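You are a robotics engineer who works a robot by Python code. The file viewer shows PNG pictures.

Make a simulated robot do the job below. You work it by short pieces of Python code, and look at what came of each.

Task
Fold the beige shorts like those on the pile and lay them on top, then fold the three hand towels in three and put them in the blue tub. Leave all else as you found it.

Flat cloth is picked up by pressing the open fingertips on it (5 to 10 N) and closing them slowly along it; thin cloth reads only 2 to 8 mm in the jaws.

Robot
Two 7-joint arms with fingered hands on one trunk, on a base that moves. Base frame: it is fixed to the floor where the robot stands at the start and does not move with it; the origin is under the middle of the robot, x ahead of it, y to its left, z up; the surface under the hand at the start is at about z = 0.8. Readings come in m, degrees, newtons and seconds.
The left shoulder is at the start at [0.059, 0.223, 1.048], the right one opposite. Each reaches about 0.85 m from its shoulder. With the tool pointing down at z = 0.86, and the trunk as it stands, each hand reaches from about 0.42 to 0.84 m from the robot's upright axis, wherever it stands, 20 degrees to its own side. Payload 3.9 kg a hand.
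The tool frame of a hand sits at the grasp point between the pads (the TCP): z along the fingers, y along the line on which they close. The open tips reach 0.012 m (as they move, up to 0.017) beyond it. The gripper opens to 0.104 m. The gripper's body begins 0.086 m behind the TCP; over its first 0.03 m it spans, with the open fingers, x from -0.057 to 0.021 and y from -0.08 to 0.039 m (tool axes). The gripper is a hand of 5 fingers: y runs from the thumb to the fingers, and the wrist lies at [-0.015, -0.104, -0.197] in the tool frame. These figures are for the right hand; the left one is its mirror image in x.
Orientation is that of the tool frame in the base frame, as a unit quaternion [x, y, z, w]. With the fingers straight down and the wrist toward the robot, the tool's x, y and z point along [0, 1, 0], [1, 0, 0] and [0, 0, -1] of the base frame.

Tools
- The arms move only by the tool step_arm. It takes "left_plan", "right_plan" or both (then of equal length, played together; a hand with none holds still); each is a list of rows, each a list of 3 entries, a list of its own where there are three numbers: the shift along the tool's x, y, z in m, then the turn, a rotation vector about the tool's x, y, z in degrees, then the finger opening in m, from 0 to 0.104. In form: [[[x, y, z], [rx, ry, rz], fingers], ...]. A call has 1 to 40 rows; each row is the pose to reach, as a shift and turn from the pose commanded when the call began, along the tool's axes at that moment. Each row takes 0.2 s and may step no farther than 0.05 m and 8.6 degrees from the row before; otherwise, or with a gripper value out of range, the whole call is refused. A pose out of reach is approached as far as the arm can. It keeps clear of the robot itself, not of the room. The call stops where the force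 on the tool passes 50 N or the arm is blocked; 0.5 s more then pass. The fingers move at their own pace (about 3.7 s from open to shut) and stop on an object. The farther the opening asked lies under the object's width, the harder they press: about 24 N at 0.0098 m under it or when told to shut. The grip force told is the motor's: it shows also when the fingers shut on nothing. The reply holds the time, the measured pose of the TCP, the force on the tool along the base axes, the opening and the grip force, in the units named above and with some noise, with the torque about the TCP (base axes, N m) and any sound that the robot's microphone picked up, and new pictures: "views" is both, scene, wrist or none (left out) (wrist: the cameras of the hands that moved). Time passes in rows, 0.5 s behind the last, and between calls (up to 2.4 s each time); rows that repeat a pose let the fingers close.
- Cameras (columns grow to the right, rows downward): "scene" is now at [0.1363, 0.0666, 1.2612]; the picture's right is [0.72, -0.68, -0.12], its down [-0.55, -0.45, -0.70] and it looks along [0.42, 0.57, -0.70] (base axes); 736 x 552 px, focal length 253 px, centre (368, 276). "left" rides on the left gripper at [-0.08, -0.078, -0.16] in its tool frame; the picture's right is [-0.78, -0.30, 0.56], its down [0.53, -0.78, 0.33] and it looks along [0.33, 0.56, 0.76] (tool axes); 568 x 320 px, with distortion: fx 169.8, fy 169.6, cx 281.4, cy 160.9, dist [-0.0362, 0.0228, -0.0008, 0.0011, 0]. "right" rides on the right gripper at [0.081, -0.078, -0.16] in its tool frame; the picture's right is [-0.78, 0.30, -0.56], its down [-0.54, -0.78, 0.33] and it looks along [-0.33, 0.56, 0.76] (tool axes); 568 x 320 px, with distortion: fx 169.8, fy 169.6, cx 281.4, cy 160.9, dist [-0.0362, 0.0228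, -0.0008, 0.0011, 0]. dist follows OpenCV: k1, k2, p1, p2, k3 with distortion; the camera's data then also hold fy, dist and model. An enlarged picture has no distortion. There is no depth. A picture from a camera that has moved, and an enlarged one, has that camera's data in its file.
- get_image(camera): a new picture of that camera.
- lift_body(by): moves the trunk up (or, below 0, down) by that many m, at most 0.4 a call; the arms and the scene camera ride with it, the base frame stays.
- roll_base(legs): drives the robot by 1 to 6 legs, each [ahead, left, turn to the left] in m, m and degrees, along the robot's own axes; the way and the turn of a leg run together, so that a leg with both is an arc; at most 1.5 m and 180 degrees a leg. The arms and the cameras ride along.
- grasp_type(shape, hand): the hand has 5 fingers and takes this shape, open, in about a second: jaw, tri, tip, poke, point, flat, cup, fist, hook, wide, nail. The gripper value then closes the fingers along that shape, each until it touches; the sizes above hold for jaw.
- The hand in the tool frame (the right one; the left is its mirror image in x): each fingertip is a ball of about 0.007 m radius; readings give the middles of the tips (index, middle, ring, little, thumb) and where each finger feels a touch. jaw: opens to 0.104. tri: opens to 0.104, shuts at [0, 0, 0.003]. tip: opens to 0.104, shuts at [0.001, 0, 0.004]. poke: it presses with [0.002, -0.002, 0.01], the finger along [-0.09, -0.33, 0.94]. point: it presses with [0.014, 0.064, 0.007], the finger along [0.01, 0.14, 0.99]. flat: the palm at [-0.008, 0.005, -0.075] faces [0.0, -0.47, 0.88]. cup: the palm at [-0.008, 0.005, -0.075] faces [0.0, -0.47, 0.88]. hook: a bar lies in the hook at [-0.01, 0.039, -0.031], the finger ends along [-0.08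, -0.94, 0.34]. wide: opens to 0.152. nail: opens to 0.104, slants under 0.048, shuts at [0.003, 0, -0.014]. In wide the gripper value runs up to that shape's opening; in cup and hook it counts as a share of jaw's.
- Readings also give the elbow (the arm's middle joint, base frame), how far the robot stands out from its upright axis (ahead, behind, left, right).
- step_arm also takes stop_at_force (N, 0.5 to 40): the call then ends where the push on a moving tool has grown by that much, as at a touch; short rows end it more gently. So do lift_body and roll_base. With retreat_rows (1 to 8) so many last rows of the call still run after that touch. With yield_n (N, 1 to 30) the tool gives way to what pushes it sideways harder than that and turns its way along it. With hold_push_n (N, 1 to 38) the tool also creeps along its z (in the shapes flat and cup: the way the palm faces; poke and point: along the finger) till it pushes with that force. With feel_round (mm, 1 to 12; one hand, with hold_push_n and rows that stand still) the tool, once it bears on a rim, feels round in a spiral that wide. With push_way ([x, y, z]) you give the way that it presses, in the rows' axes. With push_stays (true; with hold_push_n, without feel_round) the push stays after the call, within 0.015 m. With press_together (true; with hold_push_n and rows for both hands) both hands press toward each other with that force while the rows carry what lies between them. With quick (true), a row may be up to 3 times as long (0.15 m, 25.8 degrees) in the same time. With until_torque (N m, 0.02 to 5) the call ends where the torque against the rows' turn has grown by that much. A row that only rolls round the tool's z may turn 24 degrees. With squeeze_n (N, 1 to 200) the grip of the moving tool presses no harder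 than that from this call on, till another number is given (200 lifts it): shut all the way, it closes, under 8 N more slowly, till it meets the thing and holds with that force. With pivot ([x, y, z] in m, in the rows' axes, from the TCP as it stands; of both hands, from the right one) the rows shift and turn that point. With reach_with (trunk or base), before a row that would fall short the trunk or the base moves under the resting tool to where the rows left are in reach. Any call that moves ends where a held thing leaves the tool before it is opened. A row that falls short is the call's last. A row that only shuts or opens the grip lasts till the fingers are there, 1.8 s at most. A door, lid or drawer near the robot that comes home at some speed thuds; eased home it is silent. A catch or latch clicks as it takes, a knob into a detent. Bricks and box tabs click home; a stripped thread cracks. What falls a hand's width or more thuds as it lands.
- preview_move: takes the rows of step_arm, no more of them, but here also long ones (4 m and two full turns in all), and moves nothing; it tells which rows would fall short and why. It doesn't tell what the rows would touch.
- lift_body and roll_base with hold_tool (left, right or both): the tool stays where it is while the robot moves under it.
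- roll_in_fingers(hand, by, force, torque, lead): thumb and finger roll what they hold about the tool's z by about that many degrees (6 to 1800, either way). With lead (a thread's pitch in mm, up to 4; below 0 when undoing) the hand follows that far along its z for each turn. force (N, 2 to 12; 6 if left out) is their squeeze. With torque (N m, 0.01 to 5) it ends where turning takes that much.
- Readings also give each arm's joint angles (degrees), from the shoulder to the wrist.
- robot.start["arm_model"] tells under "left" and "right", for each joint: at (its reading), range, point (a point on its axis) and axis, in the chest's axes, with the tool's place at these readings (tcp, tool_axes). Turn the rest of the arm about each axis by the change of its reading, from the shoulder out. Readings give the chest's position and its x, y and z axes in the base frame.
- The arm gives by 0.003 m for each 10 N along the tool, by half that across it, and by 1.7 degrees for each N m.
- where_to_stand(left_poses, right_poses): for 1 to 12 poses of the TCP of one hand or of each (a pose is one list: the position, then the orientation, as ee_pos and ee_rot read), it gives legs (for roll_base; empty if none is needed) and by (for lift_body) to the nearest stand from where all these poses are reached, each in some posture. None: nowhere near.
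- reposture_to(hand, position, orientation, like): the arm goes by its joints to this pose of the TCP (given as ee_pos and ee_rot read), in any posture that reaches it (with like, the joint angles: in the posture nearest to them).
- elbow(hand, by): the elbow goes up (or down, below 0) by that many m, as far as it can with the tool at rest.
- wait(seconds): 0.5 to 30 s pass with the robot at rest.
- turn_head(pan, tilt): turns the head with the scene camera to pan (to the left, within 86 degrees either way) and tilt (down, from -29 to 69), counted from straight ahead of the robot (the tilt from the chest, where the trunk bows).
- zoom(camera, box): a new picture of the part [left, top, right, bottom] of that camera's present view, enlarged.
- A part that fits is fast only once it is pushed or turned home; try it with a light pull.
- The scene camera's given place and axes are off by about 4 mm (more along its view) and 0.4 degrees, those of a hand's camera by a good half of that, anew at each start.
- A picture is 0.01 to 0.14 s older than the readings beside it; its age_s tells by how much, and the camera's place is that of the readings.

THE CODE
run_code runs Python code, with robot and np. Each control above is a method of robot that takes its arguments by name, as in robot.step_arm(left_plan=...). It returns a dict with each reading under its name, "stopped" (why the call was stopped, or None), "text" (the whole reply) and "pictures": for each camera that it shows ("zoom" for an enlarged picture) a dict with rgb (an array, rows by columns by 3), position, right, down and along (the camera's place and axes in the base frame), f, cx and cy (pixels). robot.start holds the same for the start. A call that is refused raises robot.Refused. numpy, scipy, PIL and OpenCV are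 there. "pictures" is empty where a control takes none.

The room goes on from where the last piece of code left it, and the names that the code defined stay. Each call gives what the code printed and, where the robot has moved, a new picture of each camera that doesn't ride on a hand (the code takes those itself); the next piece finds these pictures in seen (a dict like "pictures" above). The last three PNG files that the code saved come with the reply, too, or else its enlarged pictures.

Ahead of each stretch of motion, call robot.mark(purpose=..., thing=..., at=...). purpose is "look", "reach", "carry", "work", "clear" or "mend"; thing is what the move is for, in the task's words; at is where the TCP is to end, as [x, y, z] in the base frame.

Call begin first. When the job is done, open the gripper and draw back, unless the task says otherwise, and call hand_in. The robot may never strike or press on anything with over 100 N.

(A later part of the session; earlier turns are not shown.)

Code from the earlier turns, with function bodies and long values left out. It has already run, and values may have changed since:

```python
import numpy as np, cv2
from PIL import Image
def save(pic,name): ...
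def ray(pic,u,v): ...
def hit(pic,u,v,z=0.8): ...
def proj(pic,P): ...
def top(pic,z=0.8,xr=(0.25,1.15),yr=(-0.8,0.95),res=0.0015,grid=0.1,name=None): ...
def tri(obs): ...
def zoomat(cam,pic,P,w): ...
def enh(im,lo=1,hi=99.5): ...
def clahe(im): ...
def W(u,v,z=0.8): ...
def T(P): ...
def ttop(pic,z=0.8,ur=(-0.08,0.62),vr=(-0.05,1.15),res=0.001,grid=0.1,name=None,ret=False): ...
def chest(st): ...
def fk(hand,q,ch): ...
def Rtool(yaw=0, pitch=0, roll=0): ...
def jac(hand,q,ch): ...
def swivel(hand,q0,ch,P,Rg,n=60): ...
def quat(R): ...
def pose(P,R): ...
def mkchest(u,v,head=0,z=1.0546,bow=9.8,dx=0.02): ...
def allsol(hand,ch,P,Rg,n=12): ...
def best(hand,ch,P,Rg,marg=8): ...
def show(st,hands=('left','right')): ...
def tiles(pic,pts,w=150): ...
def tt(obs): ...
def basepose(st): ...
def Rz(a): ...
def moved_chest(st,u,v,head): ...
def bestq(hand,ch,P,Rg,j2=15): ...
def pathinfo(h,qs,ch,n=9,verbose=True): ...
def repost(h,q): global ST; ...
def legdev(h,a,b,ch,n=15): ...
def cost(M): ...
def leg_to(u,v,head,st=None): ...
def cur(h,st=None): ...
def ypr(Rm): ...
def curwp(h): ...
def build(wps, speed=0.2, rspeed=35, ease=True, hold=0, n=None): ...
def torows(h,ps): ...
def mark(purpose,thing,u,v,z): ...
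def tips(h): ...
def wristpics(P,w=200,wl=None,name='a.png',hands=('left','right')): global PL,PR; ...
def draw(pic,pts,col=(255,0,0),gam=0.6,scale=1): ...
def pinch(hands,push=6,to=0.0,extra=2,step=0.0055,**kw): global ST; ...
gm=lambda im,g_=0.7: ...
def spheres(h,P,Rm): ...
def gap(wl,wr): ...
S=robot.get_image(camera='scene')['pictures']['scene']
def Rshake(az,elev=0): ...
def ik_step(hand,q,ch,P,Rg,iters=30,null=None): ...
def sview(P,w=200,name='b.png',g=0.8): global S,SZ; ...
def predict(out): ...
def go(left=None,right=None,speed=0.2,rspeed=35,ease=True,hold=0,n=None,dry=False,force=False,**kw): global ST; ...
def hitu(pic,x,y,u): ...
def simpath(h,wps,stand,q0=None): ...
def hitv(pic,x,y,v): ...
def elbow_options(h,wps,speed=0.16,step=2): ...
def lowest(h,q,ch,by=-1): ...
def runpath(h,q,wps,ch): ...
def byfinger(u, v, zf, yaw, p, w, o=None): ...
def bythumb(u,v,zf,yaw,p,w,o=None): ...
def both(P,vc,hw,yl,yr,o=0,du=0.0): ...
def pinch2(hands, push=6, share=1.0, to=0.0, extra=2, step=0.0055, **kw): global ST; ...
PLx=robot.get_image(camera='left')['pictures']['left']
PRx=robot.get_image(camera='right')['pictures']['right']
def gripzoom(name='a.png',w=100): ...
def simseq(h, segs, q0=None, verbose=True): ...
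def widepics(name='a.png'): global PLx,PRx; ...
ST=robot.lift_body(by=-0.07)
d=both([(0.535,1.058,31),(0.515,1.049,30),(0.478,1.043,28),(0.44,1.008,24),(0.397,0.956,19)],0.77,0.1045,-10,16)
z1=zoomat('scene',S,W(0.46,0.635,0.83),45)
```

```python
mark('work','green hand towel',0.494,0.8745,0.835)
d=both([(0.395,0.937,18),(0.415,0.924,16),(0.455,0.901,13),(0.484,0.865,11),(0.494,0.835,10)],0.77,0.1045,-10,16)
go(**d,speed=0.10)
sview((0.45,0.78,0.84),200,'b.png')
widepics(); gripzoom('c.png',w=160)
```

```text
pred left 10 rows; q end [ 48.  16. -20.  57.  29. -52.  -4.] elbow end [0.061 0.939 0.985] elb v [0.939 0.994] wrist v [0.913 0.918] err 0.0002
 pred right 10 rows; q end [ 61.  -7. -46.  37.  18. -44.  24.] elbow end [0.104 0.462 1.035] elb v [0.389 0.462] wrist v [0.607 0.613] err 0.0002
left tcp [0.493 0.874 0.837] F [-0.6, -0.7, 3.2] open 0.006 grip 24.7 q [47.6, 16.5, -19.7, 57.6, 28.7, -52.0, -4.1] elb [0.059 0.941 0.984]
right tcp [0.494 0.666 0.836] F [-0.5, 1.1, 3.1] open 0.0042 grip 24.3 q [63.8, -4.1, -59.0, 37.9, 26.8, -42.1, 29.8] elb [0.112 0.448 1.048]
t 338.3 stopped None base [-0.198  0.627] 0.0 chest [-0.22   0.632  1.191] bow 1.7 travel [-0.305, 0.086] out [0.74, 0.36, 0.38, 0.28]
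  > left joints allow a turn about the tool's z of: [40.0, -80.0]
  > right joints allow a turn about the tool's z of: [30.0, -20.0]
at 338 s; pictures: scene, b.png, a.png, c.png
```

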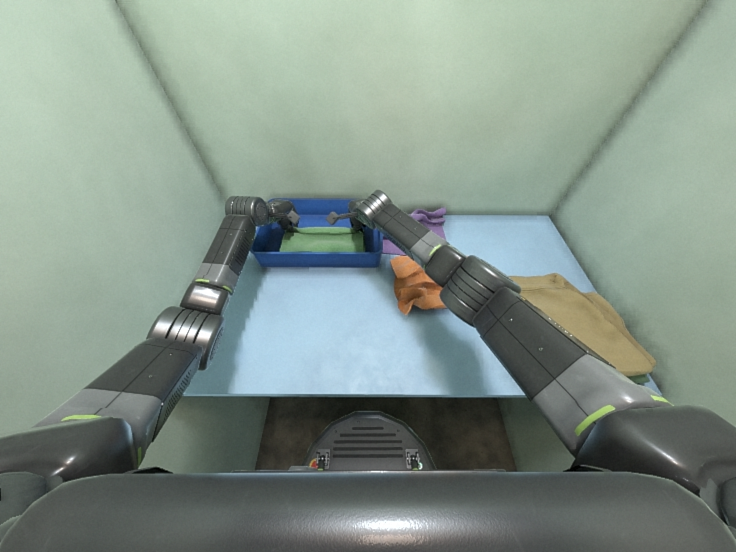

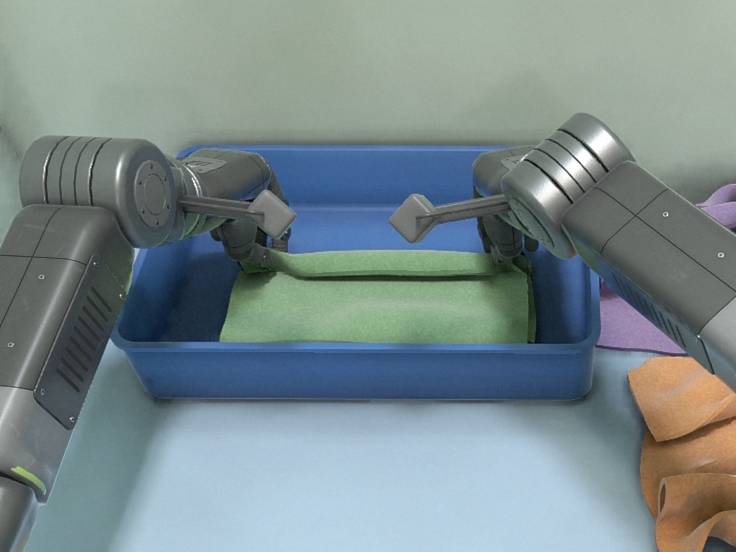

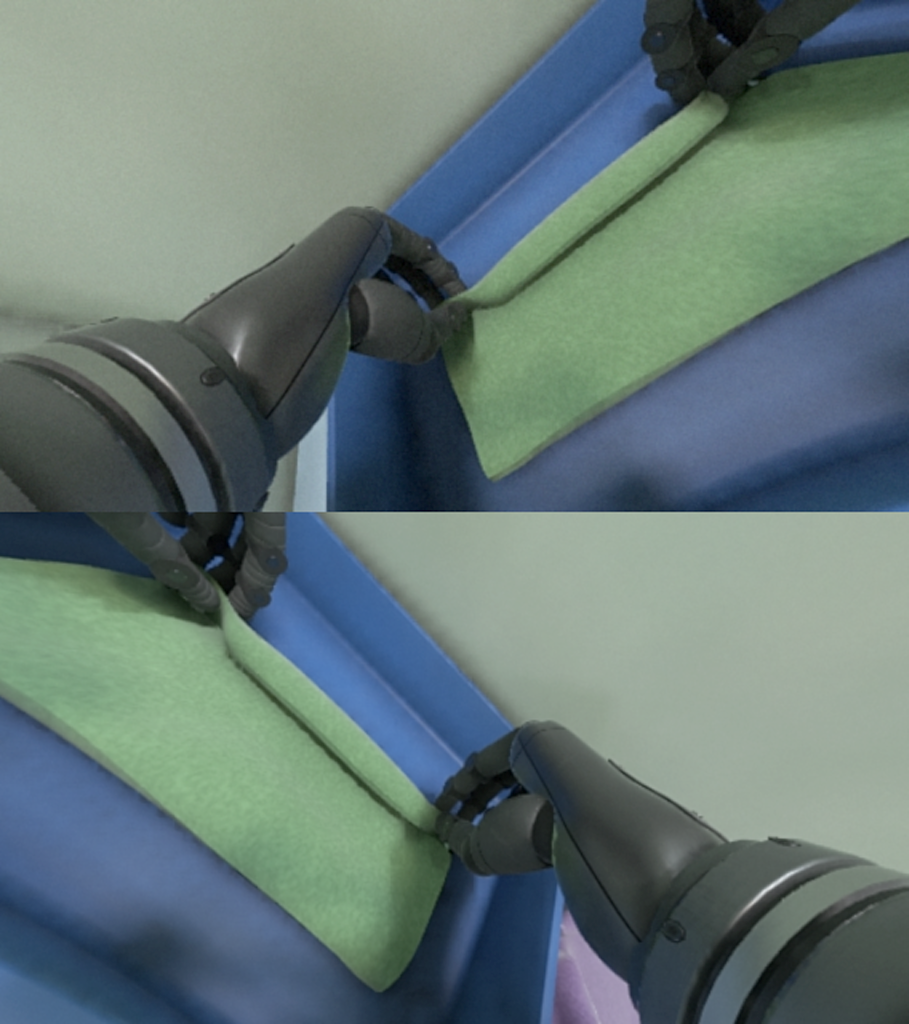

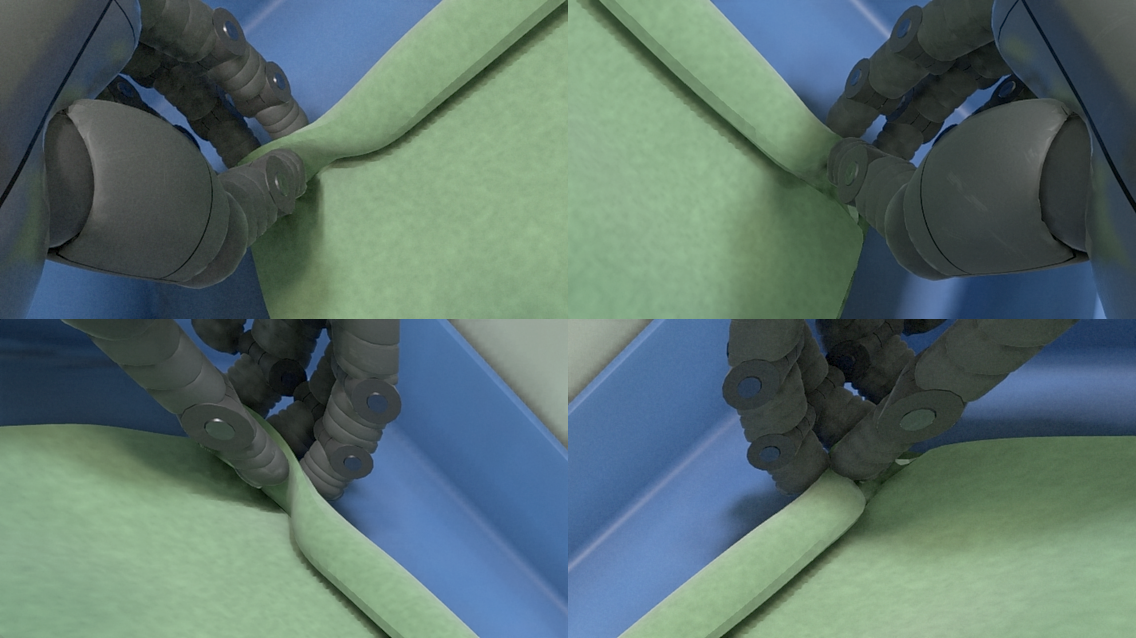

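```python
print('foldL',T(hit(PLx,492/1.6,480/1.6,0.818)),'foldR',T(hit(PRx,380/1.6,(992-512)/1.6,0.818)))
for x,y in [(385,250),(385,275)]: print([np.round(T(hit(SZ,x,y,z)),3) for z in (0.825,0.835,0.845)])
Image.fromarray(np.hstack([ttop([PLx],0.825,(0.34,0.58),(0.6,0.95),0.0006,0.05),ttop([PRx],0.825,(0.34,0.58),(0.6,0.95),0.0006,0.05)])).save('a.png')
z1=zoomat('scene',S,W(0.46,0.635,0.83),45); Image.fromarray(gm(z1['rgb'],0.6)).save('b.png')
print(tips('left'),tips('right'))
```

```text
foldL [0.4   0.907 0.818] foldR [0.398 0.643 0.818]
[array([0.498, 0.773, 0.825]), array([0.487, 0.77 , 0.835]), array([0.476, 0.768, 0.845])]
[array([0.467, 0.77 , 0.825]), array([0.456, 0.767, 0.835]), array([0.446, 0.765, 0.845])]
[[0.503 0.863 0.834]
 [0.505 0.883 0.835]
 [0.504 0.9   0.837]
 [0.505 0.914 0.85 ]
 [0.489 0.873 0.837]] [[0.504 0.676 0.834]
 [0.504 0.658 0.835]
 [0.505 0.641 0.837]
 [0.509 0.627 0.849]
 [0.493 0.668 0.837]]
at 338 s; pictures: a.png, b.png
```

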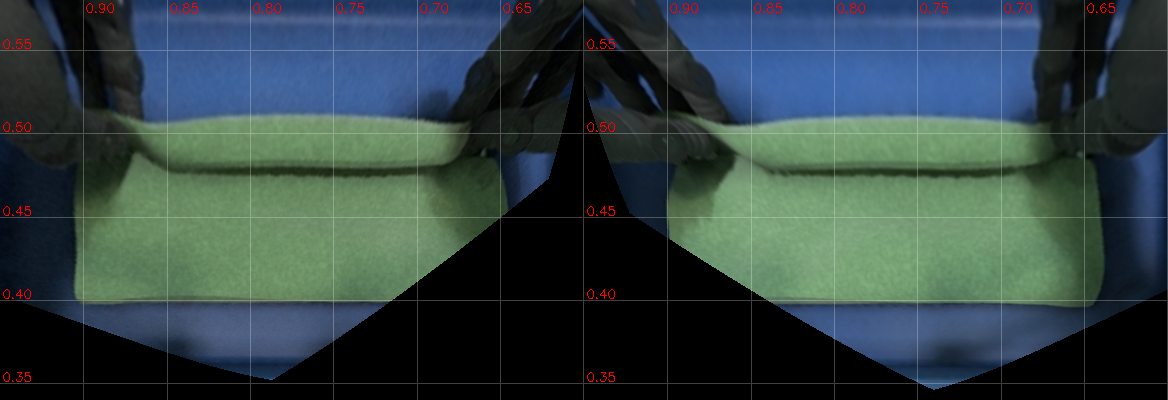

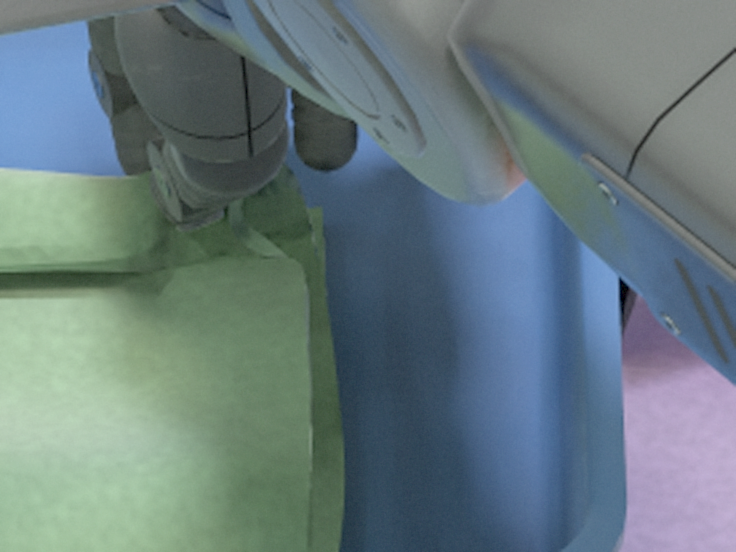

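```python
mark('work','green hand towel',0.521,0.8745,0.834)
d=both([(0.506,0.843,13),(0.521,0.834,15)],0.77,0.105,-10,16)
go(**d,speed=0.06)
widepics(); sview((0.45,0.78,0.84),160,'b.png')
Image.fromarray(np.hstack([ttop([PLx],0.825,(0.34,0.58),(0.6,0.95),0.0006,0.05),ttop([PRx],0.825,(0.34,0.58),(0.6,0.95),0.0006,0.05)])).save('c.png')
```

```text
pred left 5 rows; q end [ 50.  15. -19.  49.  31. -42.  -9.] elbow end [0.071 0.93  0.995] elb v [0.93  0.939] wrist v [0.914 0.916] err 0.0003
 pred right 5 rows; q end [ 67.  -9. -59.  23.  27. -30.  27.] elbow end [0.114 0.477 1.064] elb v [0.45  0.477] wrist v [0.609 0.611] err 0.0002
left tcp [0.522 0.876 0.832] F [-0.6, -0.8, 0.4] open 0.006 grip 24.0 q [50.2, 14.7, -19.4, 49.4, 30.1, -42.9, -8.0] elb [0.07  0.93  0.994]
right tcp [0.522 0.666 0.833] F [-0.2, 1.4, 0.1] open 0.0042 grip 24.1 q [68.6, -7.9, -69.8, 24.2, 35.0, -29.9, 31.1] elb [0.118 0.472 1.071]
t 339.7 stopped None base [-0.198  0.627] 0.0 chest [-0.218  0.632  1.191] bow 1.8 travel [-0.305, 0.086] out [0.77, 0.36, 0.37, 0.28]
  > left joints allow a turn about the tool's z of: [30.0, -70.0]
  > right joints allow a turn about the tool's z of: [20.0, 0.0]
at 340 s; pictures: scene, a.png, b.png, c.png
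```

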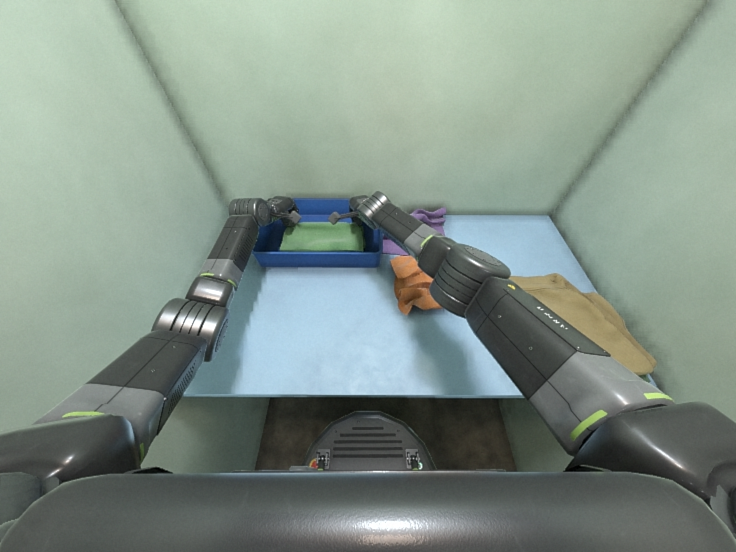

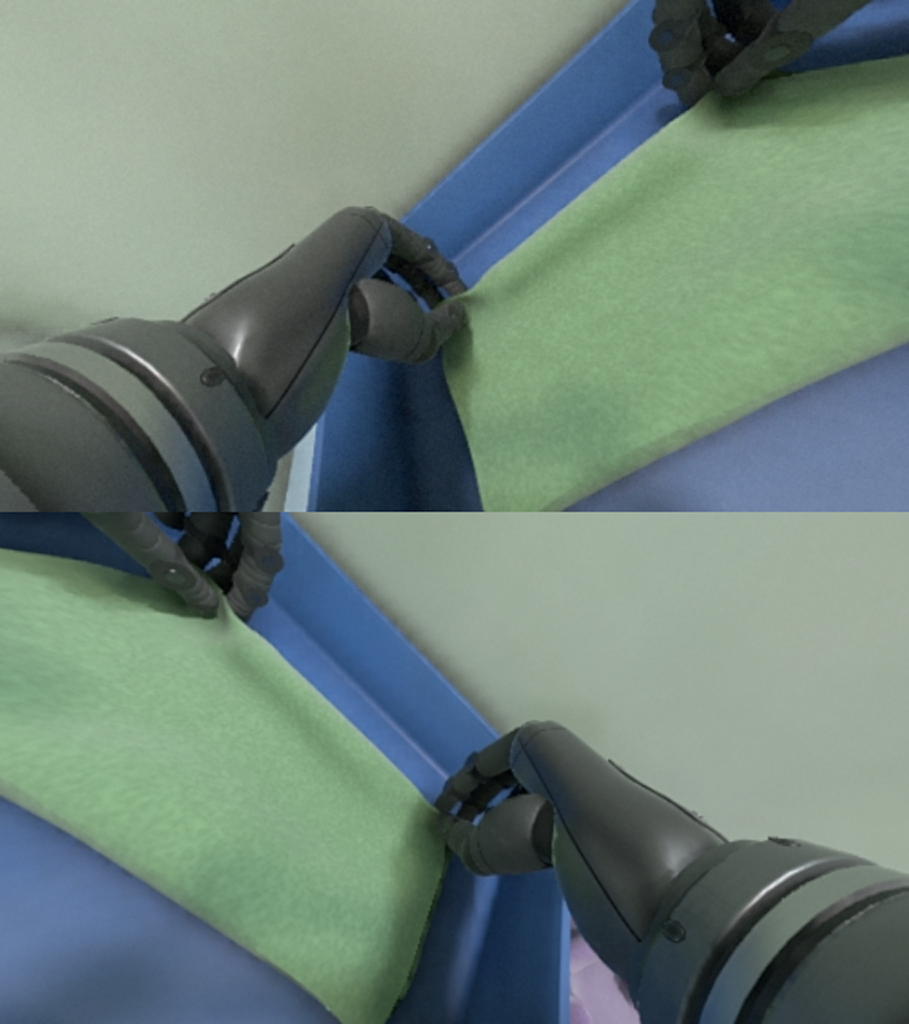

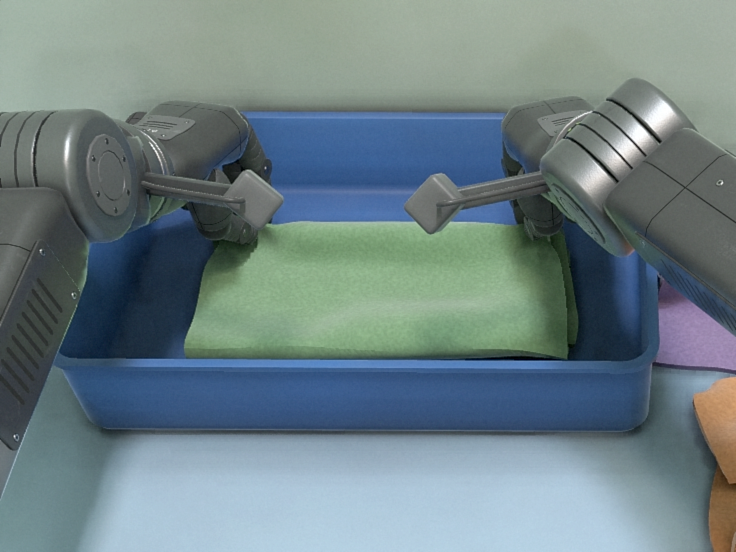

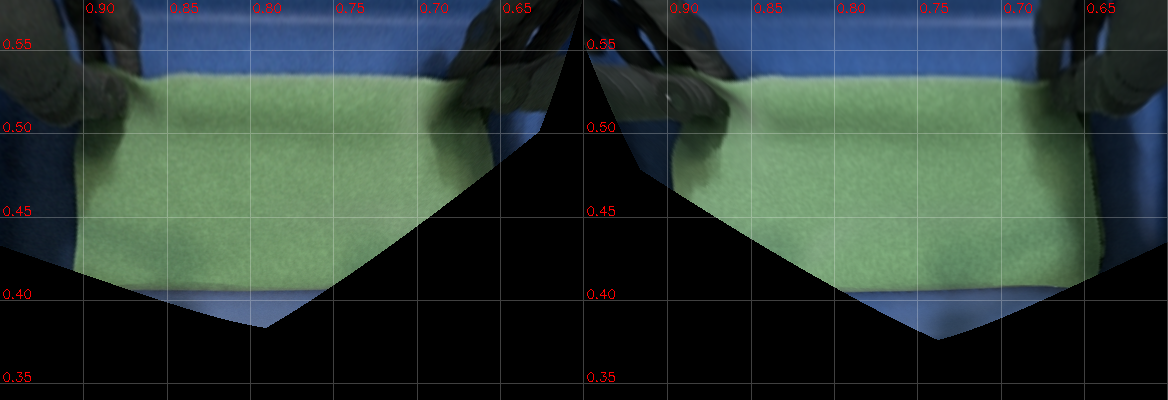

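```python
mark('clear','green hand towel',0.51,0.876,0.91)
d=both([(0.522,0.838,15,0.02),(0.521,0.842,15,0.046),(0.517,0.875,16,0.046),(0.505,0.915,18,0.046)],0.77,0.105,-10,16)
go(**d,speed=0.12)
widepics(); sview((0.45,0.78,0.84),160,'b.png')
Image.fromarray(np.hstack([ttop([PLx],0.822,(0.34,0.58),(0.6,0.95),0.0006,0.05),ttop([PRx],0.822,(0.34,0.58),(0.6,0.95),0.0006,0.05)])).save('c.png')
```

```text
pred left 13 rows; q end [ 48.  19. -18.  68.  28. -54.  -2.] elbow end [0.06  0.952 0.989] elb v [0.93  0.952] wrist v [0.916 0.918] err 0.0001
 pred right 13 rows; q end [ 70.   4. -70.  53.  27. -45.  43.] elbow end [0.129 0.405 1.075] elb v [0.405 0.475] wrist v [0.606 0.61 ] err 0.0001
left tcp [0.505 0.875 0.915] F [-0.4, 0.4, 0.3] open 0.0456 grip 0.0 q [47.9, 18.6, -17.6, 68.0, 27.8, -54.2, -1.1] elb [0.058 0.952 0.988]
right tcp [0.505 0.664 0.914] F [0.1, 0.2, -0.4] open 0.0456 grip 0.1 q [74.4, 5.6, -80.0, 53.8, 32.0, -42.6, 50.4] elb [0.133 0.395 1.097]
t 343.6 stopped None base [-0.198  0.627] 0.0 chest [-0.218  0.632  1.191] bow 1.8 travel [-0.305, 0.086] out [0.76, 0.36, 0.39, 0.31]
  > left joints allow a turn about the tool's z of: [60.0, -100.0]
  > right joints allow a turn about the tool's z of: [60.0, -20.0]
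at 344 s; pictures: scene, a.png, b.png, c.png
```

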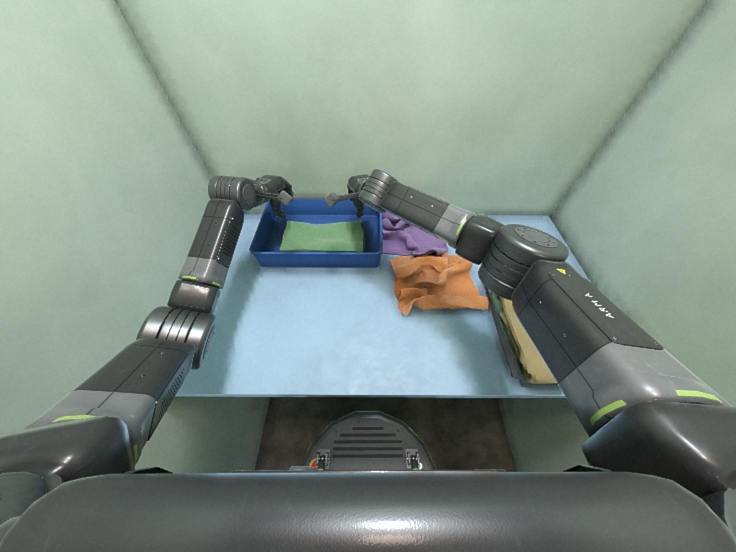

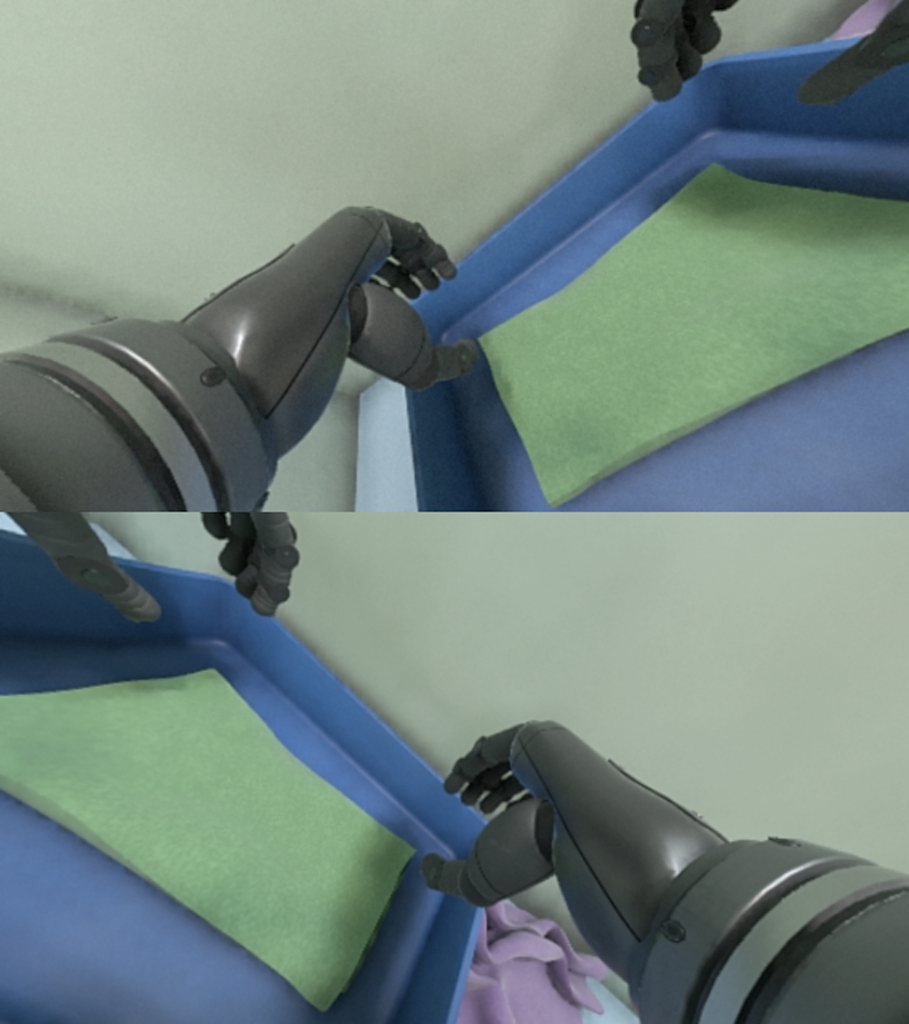

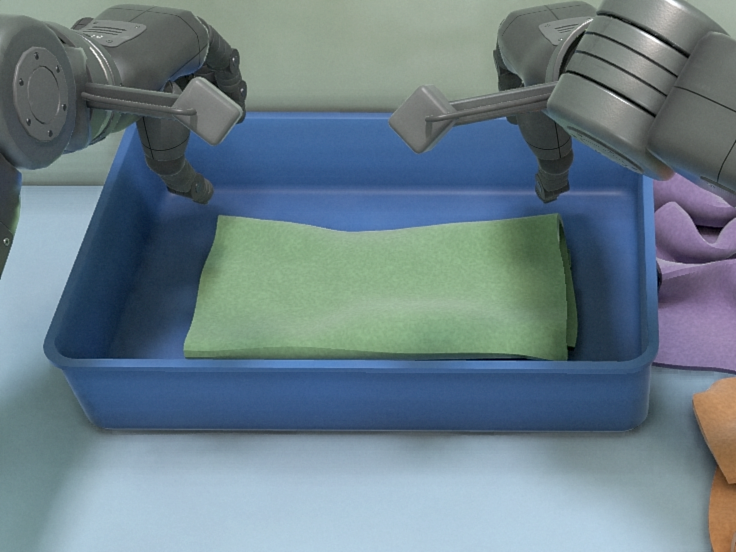

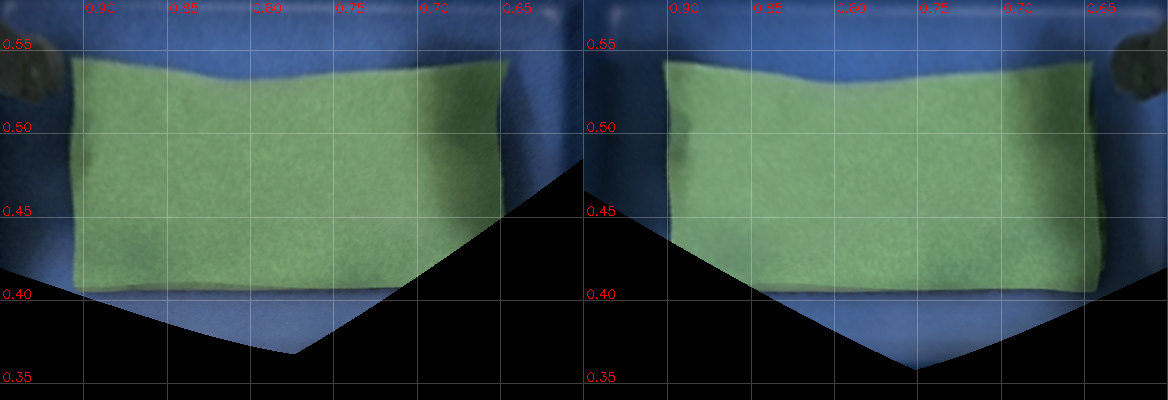

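```python
zo=zoomat('scene',S,W(0.29,0.44,0.81),125); Image.fromarray(gm(cv2.resize(zo['rgb'],None,fx=1.5,fy=1.5,interpolation=cv2.INTER_CUBIC),0.9)).save('a.png')
ttop([zo],0.808,(0.15,0.45),(0.27,0.62),0.0004,0.05,'b.png');
zp=zoomat('scene',S,W(0.49,0.47,0.81),100); Image.fromarray(gm(zp['rgb'],0.8)).save('c.png')
```

```text
at 344 s; pictures: a.png, b.png, c.png
```

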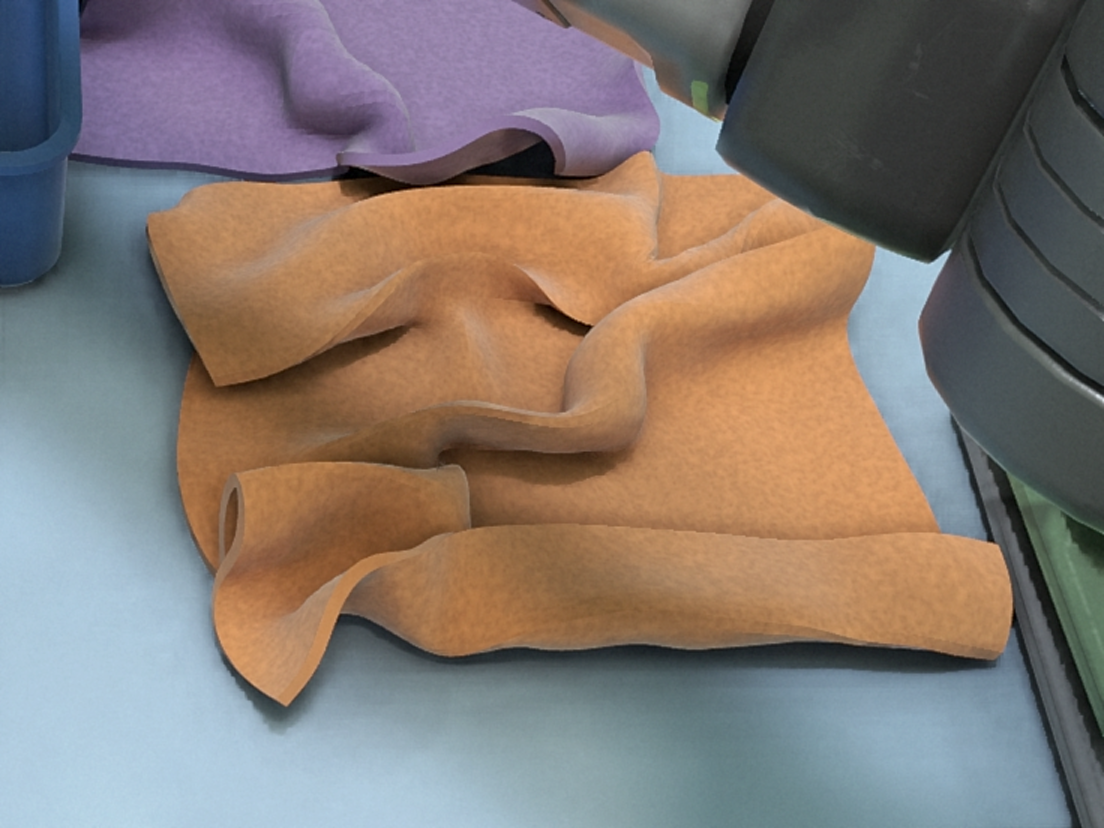

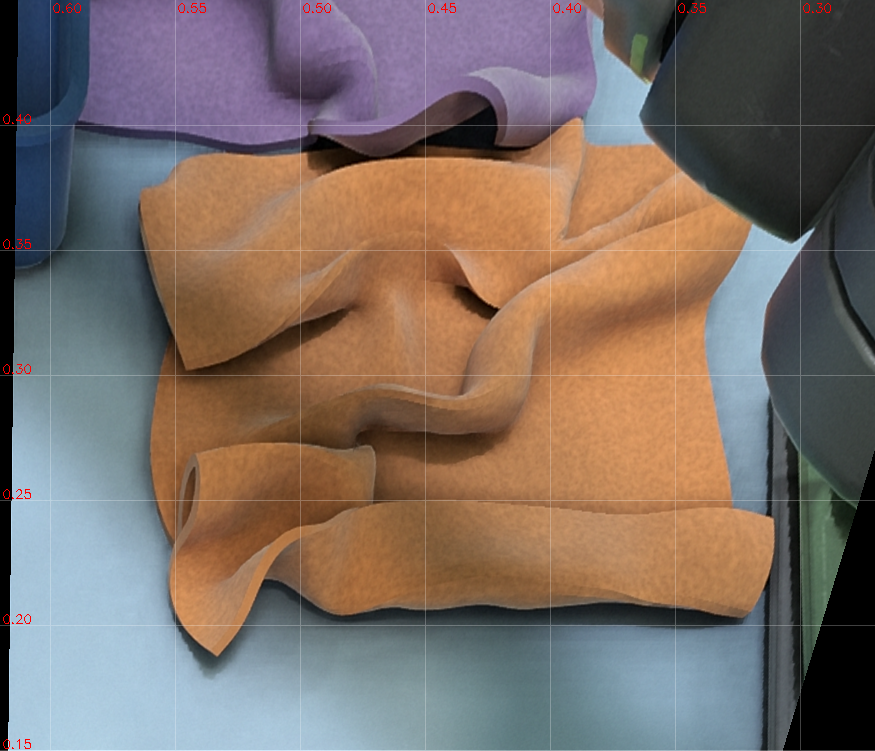

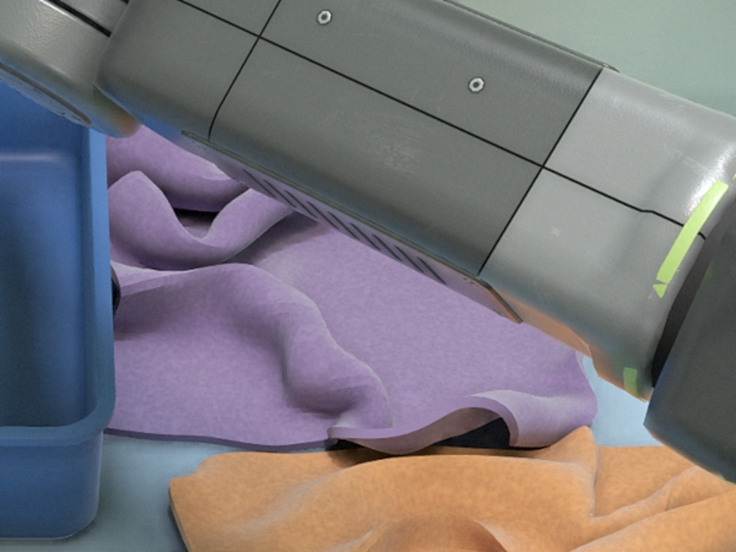

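```python
s1=(-0.32,0.564,0.0,0)
for yl,yr in [(-35,22),(-40,16),(-30,30),(-45,20)]:
    print(yl,yr,gap((0.205,0.535,0.815,yl,3,0,0),(0.22,0.362,0.815,yr,3,0,0)))
simseq('left',[(s1,(0.205,0.535,0.88,-40,3,0)),(s1,(0.205,0.535,0.812,-40,3,0)),(s1,(0.2,0.65,1.0,-25,25,0)),(s1,(0.32,0.75,1.19,-14,45,0)),(s1,(0.12,0.75,1.0,-14,38,0)),(s1,(0.0,0.75,0.87,-14,35,0)),(s1,(0.175,0.76,0.812,-10,0,0)),(s1,(0.26,0.81,1.13,-10,30,0))])
simseq('right',[(s1,(0.22,0.362,0.88,20,3,0)),(s1,(0.22,0.362,0.812,20,3,0)),(s1,(0.2,0.46,1.0,20,25,0)),(s1,(0.32,0.56,1.15,20,45,0)),(s1,(0.12,0.56,0.96,20,38,0)),(s1,(0.02,0.56,0.85,20,35,0)),(s1,(0.175,0.55,0.812,16,0,0)),(s1,(0.26,0.60,1.13,16,30,0))]);
```

```text
-35 22 0.05
-40 16 0.05
-30 30 0.055
-45 20 0.068
  l [  0.2    0.54   0.88 -40.     3.     0.  ] q [ 41.   4. -37.  90.  27. -78.   2.] elb [-0.083  0.8    0.946] v [0.8  0.88] err 0.0
  l [  0.2    0.54   0.81 -40.     3.     0.  ] q [ 36.   4. -39.  83.  25. -68.  -0.] elb [-0.104  0.801  0.929] v [0.8 0.8] err 0.0
  l [  0.2    0.65   1.   -25.    25.     0.  ] q [ 32.  17. -22. 119.  22. -76.  12.] elb [-0.127  0.876  0.927] v [0.81 0.88] err 0.0
  l [  0.32   0.75   1.19 -14.    45.     0.  ] q [ 53.  18. -12. 103.  25. -66.   8.] elb [-0.046  0.888  1.01 ] v [0.88 0.89] err 0.0
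  l [  0.12   0.75   1.   -14.    38.     0.  ] q [  3.  24.  -5. 141.  16. -62.  14.] elb [-0.275  0.92   0.891] v [0.89 0.92] err 0.0
  l [  0.     0.75   0.87 -14.    35.     0.  ] q [-37.  16.  -2. 141.  12. -29.   0.] elb [-0.481  0.882  0.932] v [0.88 0.92] err 0.014
  l [  0.18   0.76   0.81 -10.     0.     0.  ] q [ 17.  12. -10. 105.  14. -80.   4.] elb [-0.195  0.856  0.887] v [0.86 0.88] err 0.0
  l [  0.26   0.81   1.13 -10.    30.     0.  ] q [ 47.  17.   0. 112.  25. -88.   2.] elb [-0.066  0.883  0.982] v [0.86 0.88] err 0.0
  r [ 0.22  0.36  0.88 20.    3.    0.  ] q [ 70.  52. -82. 100.  52. -49.  38.] elb [-0.097  0.099  1.112] v [0.1 0.3] err 0.0
  r [ 0.22  0.36  0.81 20.    3.    0.  ] q [ 64.  49. -84.  94.  45. -42.  40.] elb [-0.097  0.11   1.083] v [0.1  0.11] err 0.0
  r [ 0.2   0.46  1.   20.   25.    0.  ] q [ 68.  49. -73. 121.  25. -59.  61.] elb [-0.087  0.111  1.103] v [0.1  0.11] err 0.0
  r [ 0.32  0.56  1.15 20.   45.    0.  ] q [ 79.  27. -68.  98.  15. -53.  61.] elb [-0.006  0.213  1.13 ] v [0.12 0.21] err 0.0
  r [ 0.12  0.56  0.96 20.   38.    0.  ] q [ 52.  34. -80. 130. -15. -74.  75.] elb [-0.083  0.176  1.011] v [0.18 0.21] err 0.0
  r [ 0.02  0.56  0.85 20.   35.    0.  ] q [ 35.  34. -93. 129. -39. -76.  82.] elb [-0.149  0.175  0.953] v [0.17 0.18] err 0.0
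  r [ 0.18  0.55  0.81 16.    0.    0.  ] q [ 58.  24. -79.  96.  28. -69.  60.] elb [-0.044  0.23   1.022] v [0.18 0.23] err 0.0
  r [ 0.26  0.6   1.13 16.   30.    0.  ] q [ 81.  18. -66. 101.  25. -76.  59.] elb [0.012 0.26  1.139] v [0.23 0.26] err 0.0
at 344 s; pictures: none, as the robot has not moved
```

```python
s1=(-0.32,0.615,0.0,0)
ch=chest(ST); q0=np.array(ST['right_joint angles']); p,Rm,pts,_=fk('right',q0,ch)
sw=swivel('right',q0,ch,p,Rm,30)
for q in sw[::4]: print(np.round(q),round(T(fk('right',q,ch)[2][3])[2]-T(pts[3])[2],3))
seqR=[(s1,(0.22,0.362,0.88,16,3,0)),(s1,(0.22,0.362,0.812,16,3,0)),(s1,(0.2,0.48,1.0,16,25,0)),(s1,(0.30,0.61,1.15,16,45,0)),(s1,(0.12,0.61,0.96,16,35,0)),(s1,(0.04,0.61,0.85,16,28,0)),(s1,(0.175,0.60,0.812,16,0,0)),(s1,(0.26,0.66,1.15,16,30,0))]
for q in (q0,sw[16],sw[min(28,len(sw)-1)]):
    print(np.round(q)); simseq('right',seqR,q)
simseq('left',[(s1,(0.205,0.535,0.88,-30,3,0)),(s1,(0.205,0.535,0.812,-30,3,0)),(s1,(0.2,0.66,1.0,-22,25,0)),(s1,(0.30,0.80,1.19,-18,45,0)),(s1,(0.12,0.80,1.0,-18,38,0)),(s1,(0.03,0.80,0.87,-18,28,0)),(s1,(0.175,0.81,0.812,-10,0,0)),(s1,(0.26,0.87,1.15,-10,30,0))]);
```

```text
[ 101.   -5. -144.   54.   56.  -19.   94.] 0.13
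[  95.    0. -128.   54.   52.  -27.   81.] 0.103
[  88.    4. -110.   54.   45.  -33.   70.] 0.068
[ 80.   6. -93.  54.  38. -39.  59.] 0.029
[ 72.   5. -76.  54.  30. -44.  48.] -0.009
[ 65.   2. -58.  54.  21. -47.  37.] -0.044
[ 59.  -3. -41.  54.  12. -50.  25.] -0.071
[ 54. -10. -25.  54.   2. -51.  14.] -0.087
[ 52. -18.  -8.  54.  -7. -51.   2.] -0.09
[ 74.   6. -80.  54.  32. -43.  50.]
  r [ 0.22  0.36  0.88 16.    3.    0.  ] q [ 70.  57. -82.  99.  54. -47.  37.] elb [-0.12  0.13  1.12] v [0.13 0.34] err 0.0
  r [ 0.22  0.36  0.81 16.    3.    0.  ] q [ 63.  54. -84.  93.  47. -40.  39.] elb [-0.117  0.141  1.092] v [0.13 0.14] err 0.0
  r [ 0.2   0.48  1.   16.   25.    0.  ] q [ 67.  52. -72. 122.  24. -60.  63.] elb [-0.103  0.147  1.107] v [0.13 0.15] err 0.0
  r [ 0.3   0.61  1.15 16.   45.    0.  ] q [ 79.  26. -69. 103.  11. -62.  65.] elb [-0.006  0.266  1.129] v [0.16 0.27] err 0.0
  r [ 0.12  0.61  0.96 16.   35.    0.  ] q [ 56.  32. -83. 130. -11. -81.  77.] elb [-0.066  0.24   1.021] v [0.24 0.26] err 0.0
  r [ 0.04  0.61  0.85 16.   28.    0.  ] q [ 43.  31. -93. 128. -25. -83.  82.] elb [-0.112  0.242  0.97 ] v [0.24 0.24] err 0.0
  r [ 0.18  0.6   0.81 16.    0.    0.  ] q [ 60.  24. -82.  96.  29. -67.  62.] elb [-0.038  0.278  1.032] v [0.24 0.28] err 0.0
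  r [ 0.26  0.66  1.15 16.   30.    0.  ] q [ 86.  17. -68.  99.  28. -77.  60.] elb [0.017 0.317 1.163] v [0.28 0.32] err 0.0
[ 72.   5. -76.  54.  30. -44.  48.]
  r [ 0.22  0.36  0.88 16.    3.    0.  ] q [ 65.  57. -76.  99.  53. -49.  35.] elb [-0.124  0.131  1.107] v [0.13 0.35] err 0.0
  r [ 0.22  0.36  0.81 16.    3.    0.  ] q [ 59.  54. -78.  93.  47. -42.  36.] elb [-0.123  0.142  1.08 ] v [0.13 0.14] err 0.0
  r [ 0.2   0.48  1.   16.   25.    0.  ] q [ 63.  51. -67. 122.  24. -61.  60.] elb [-0.105  0.15   1.093] v [0.14 0.15] err 0.0
  r [ 0.3   0.61  1.15 16.   45.    0.  ] q [ 76.  25. -65. 103.  10. -62.  62.] elb [-0.007  0.272  1.114] v [0.16 0.27] err 0.0
  r [ 0.12  0.61  0.96 16.   35.    0.  ] q [ 52.  31. -79. 130. -12. -81.  73.] elb [-0.076  0.243  1.006] v [0.24 0.27] err 0.0
  r [ 0.04  0.61  0.85 16.   28.    0.  ] q [ 39.  31. -89. 128. -26. -82.  79.] elb [-0.126  0.242  0.958] v [0.24 0.24] err 0.0
  r [ 0.18  0.6   0.81 16.    0.    0.  ] q [ 57.  24. -78.  96.  27. -69.  59.] elb [-0.046  0.281  1.018] v [0.24 0.28] err 0.0
  r [ 0.26  0.66  1.15 16.   30.    0.  ] q [ 83.  16. -65.  99.  26. -78.  57.] elb [0.016 0.323 1.148] v [0.28 0.32] err 0.0
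[ 54. -10. -25.  54.   2. -51.  14.]
  r [ 0.22  0.36  0.88 16.    3.    0.  ] q [ 28.  24.  -8.  99.  31. -81.  -3.] elb [-0.149  0.267  0.929] v [0.27 0.44] err 0.0
  r [ 0.22  0.36  0.81 16.    3.    0.  ] q [ 23.  22.  -9.  93.  29. -71.  -6.] elb [-0.172  0.275  0.913] v [0.27 0.27] err 0.0
  r [ 0.2   0.48  1.   16.   25.    0.  ] q [ 27.  13. -13. 122.  16. -80.   8.] elb [-0.147  0.326  0.909] v [0.28 0.33] err 0.0
  r [ 0.3   0.61  1.15 16.   45.    0.  ] q [ 48.  -4. -23. 103.  -1. -66.  14.] elb [-0.053  0.425  0.978] v [0.34 0.43] err 0.0
  r [ 0.12  0.61  0.96 16.   35.    0.  ] q [  9.   3. -36. 130. -17. -66.  20.] elb [-0.243  0.389  0.867] v [0.39 0.42] err 0.0
  r [ 0.04  0.61  0.85 16.   28.    0.  ] q [-10.   8. -40. 128. -28. -55.  27.] elb [-0.35   0.362  0.867] v [0.36 0.39] err 0.0
  r [ 0.18  0.6   0.81 16.    0.    0.  ] q [ 24.  -1. -29.  96.   1. -80.  15.] elb [-0.161  0.411  0.894] v [0.37 0.41] err 0.0
  r [ 0.26  0.66  1.15 16.   30.    0.  ] q [ 55. -12. -25.  99.  -3. -87.  16.] elb [-0.035  0.474  1.016] v [0.42 0.47] err 0.0
  l [  0.2    0.54   0.88 -30.     3.     0.  ] q [ 41.  -5. -39.  85.  13. -79.  14.] elb [-0.085  0.799  0.948] v [0.8  0.93] err 0.0
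  l [  0.2    0.54   0.81 -30.     3.     0.  ] q [ 36.  -4. -41.  79.  11. -69.  14.] elb [-0.105  0.803  0.931] v [0.8 0.8] err 0.0
  l [  0.2    0.66   1.   -22.    25.     0.  ] q [ 33.  11. -28. 118.  12. -78.  17.] elb [-0.116  0.892  0.925] v [0.82 0.89] err 0.0
  l [  0.3    0.8    1.19 -18.    45.     0.  ] q [ 51.  20. -10. 106.  31. -67.   6.] elb [-0.054  0.952  1.006] v [0.9  0.95] err 0.0
  l [  0.12   0.8    1.   -18.    38.     0.  ] q [  3.  25.  -3. 140.  23. -60.   9.] elb [-0.276  0.979  0.894] v [0.96 0.98] err 0.0
  l [  0.03   0.8    0.87 -18.    28.     0.  ] q [-24.  24.  -4. 140.  16. -45.   4.] elb [-0.415  0.971  0.912] v [0.97 0.98] err 0.0
  l [  0.18   0.81   0.81 -10.     0.     0.  ] q [ 18.  16. -14. 105.  16. -79.   8.] elb [-0.193  0.926  0.893] v [0.93 0.97] err 0.0
  l [  0.26   0.87   1.15 -10.    30.     0.  ] q [ 50.  21.  -2. 110.  28. -89.   5.] elb [-0.06   0.957  1.001] v [0.93 0.96] err 0.0
at 344 s; pictures: none, as the robot has not moved
```

```python
mark('reach','orange hand towel',0.2,0.54,0.88)
ST=robot.roll_base(legs=[leg_to(-0.32,0.62,0.0)]); show(ST)
L=[(0.30,0.72,0.925,-20,10,0,0.044),(0.195,0.545,0.885,-30,3,0,0.04)]
R=[(0.30,0.52,0.925,16,10,0,0.044),(0.215,0.366,0.885,16,3,0,0.04)]
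go(left=L,right=R,speed=0.22)
PL6=robot.get_image(camera='left')['pictures']['left']; PR6=robot.get_image(camera='right')['pictures']['right']
ZL=zoomat('left',PL6,W(0.22,0.50,0.815),170); ZR=zoomat('right',PR6,W(0.22,0.39,0.815),170)
ZL2=zoomat('left',PL6,W(0.22,0.36,0.815),130); ZR2=zoomat('right',PR6,W(0.22,0.52,0.815),130)
Image.fromarray(gm(np.vstack([np.hstack([ZL['rgb'],ZR['rgb']]),np.hstack([ZR2['rgb'],ZL2['rgb']])]),0.9)).save('a.png')
sview((0.24,0.44,0.82),150,'b.png');
```

```text
left tcp [0.383 0.869 0.914] F [-0.5, 0.3, -0.1] open 0.0456 grip 0.2 q [48.0, 18.6, -17.6, 67.9, 27.9, -54.2, -1.1] elb [-0.064  0.946  0.989]
right tcp [0.383 0.657 0.914] F [0.1, -0.1, -0.5] open 0.0456 grip 0.0 q [74.5, 5.5, -80.0, 53.6, 32.1, -42.6, 50.2] elb [0.01  0.39  1.097]
t 345.5 stopped None base [-0.322  0.625] 0.1 chest [-0.34   0.625  1.191] bow 1.8 travel [-0.306, 0.086] out [0.76, 0.36, 0.39, 0.31]
 pred left 11 rows; q end [ 40.  -4. -40.  89.  13. -81.  16.] elbow end [-0.086  0.813  0.945] elb v [0.813 0.942] wrist v [0.615 0.896] err 0.0003
 pred right 11 rows; q end [ 69.  58. -81. 101.  54. -48.  37.] elbow end [-0.125  0.132  1.12 ] elb v [0.132 0.369] wrist v [0.32  0.583] err 0.0003
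left tcp [0.195 0.545 0.885] F [-0.6, 0.8, 0.3] open 0.0417 grip 0.1 q [45.7, 1.9, -48.9, 88.6, 19.7, -78.2, 24.0] elb [-0.066  0.844  0.964]
right tcp [0.215 0.366 0.885] F [0.1, 0.2, -0.1] open 0.0414 grip 0.1 q [68.0, 57.9, -79.0, 100.9, 53.1, -48.7, 36.5] elb [-0.128  0.134  1.118]
t 348.9 stopped None base [-0.322  0.626] 0.1 chest [-0.342  0.622  1.191] bow 1.7 travel [-0.306, 0.086] out [0.6, 0.36, 0.29, 0.56]
  > left joints allow a turn about the tool's z of: [100.0, -60.0]
  > right joints allow a turn about the tool's z of: [160.0, -170.0]
at 349 s; pictures: scene, a.png, b.png
```

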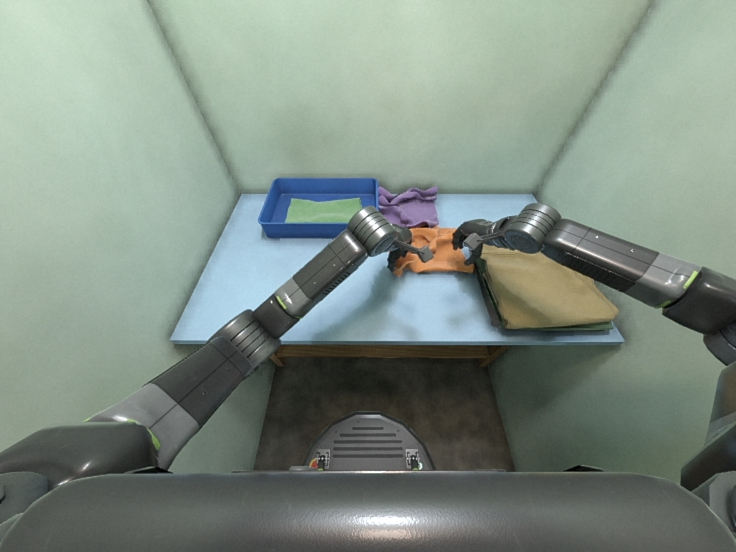

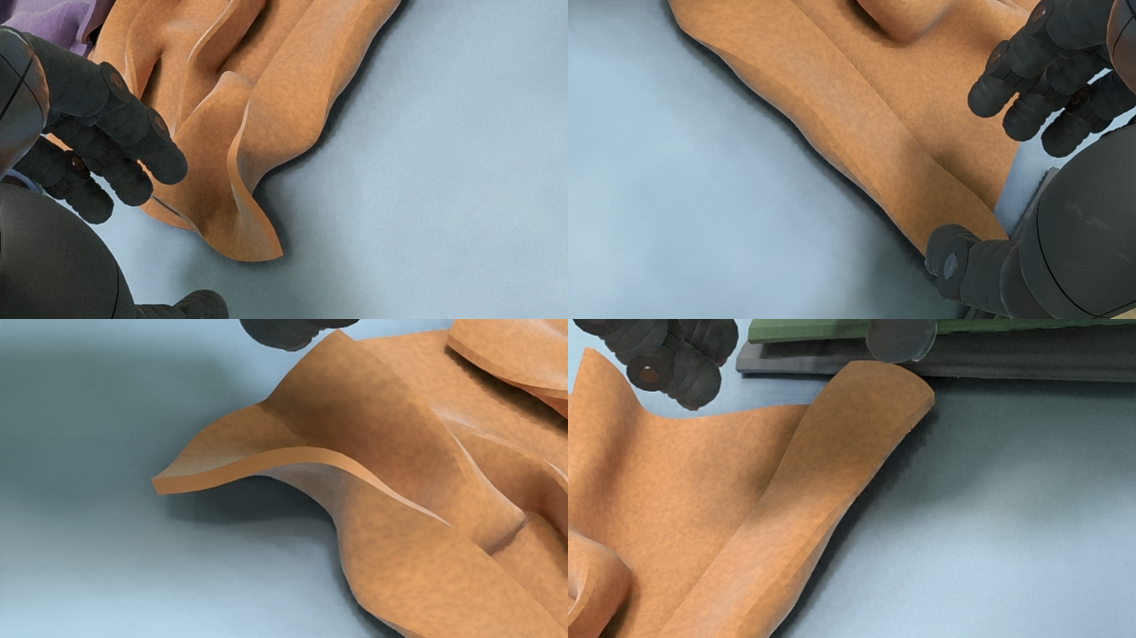

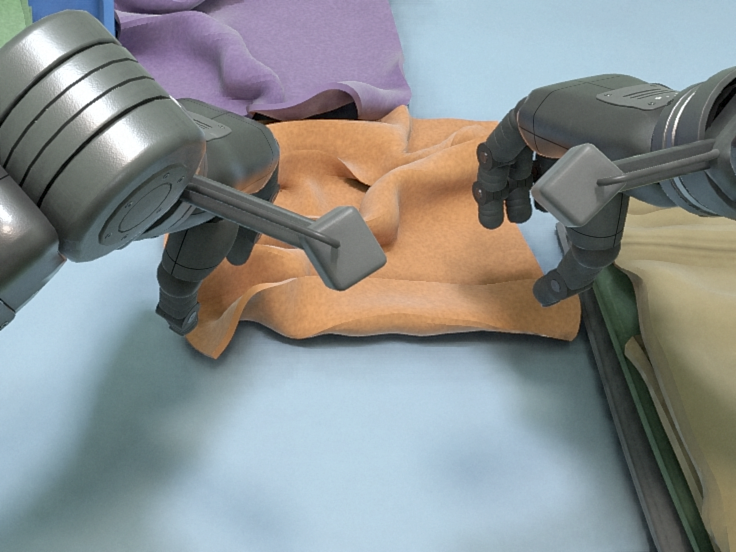

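```python
print('tip',tt([(ZL,283,256),(ZR2,155,165),(SZ,217,358),(zo,287/1.5,705/1.5)]))
print('arch',tt([(ZL,233,160),(ZR2,310,134),(SZ,247,293),(zo,350/1.5,575/1.5)]))
print('loop crest',tt([(ZR2,338,10),(zo,237/1.5,474/1.5)]))
print('crest end',tt([(ZL,252,85),(ZR2,526,197),(zo,464/1.5,470/1.5)]))
print('R corner',tt([(ZL2,284,42),(zo,998/1.5,545/1.5)]))
print('R fold end',tt([(ZL2,366,78),(zo,997/1.5,657/1.5),(SZ,576,340)]))
Image.fromarray(np.hstack([ttop([ZL],0.82,(0.15,0.32),(0.44,0.6),0.0003,0.02),ttop([ZR2],0.82,(0.15,0.32),(0.44,0.6),0.0003,0.02)])).save('a.png')
Image.fromarray(np.hstack([ttop([ZL2],0.82,(0.15,0.32),(0.29,0.45),0.0003,0.02),ttop([ZR],0.82,(0.15,0.32),(0.29,0.45),0.0003,0.02)])).save('b.png')
```

```text
tip (array([0.191, 0.535, 0.81 ]), [11.8, 10.6, 7.0, 9.1])
arch (array([0.221, 0.515, 0.834]), [16.4, 3.1, 7.3, 9.0])
loop crest (array([0.255, 0.545, 0.835]), [11.4, 7.8])
crest end (array([0.273, 0.471, 0.806]), [10.5, 19.7, 4.6])
R corner (array([0.233, 0.323, 0.83 ]), [10.2, 7.9])
R fold end (array([0.212, 0.315, 0.8  ]), [16.4, 6.4, 5.7])
at 349 s; pictures: a.png, b.png
```

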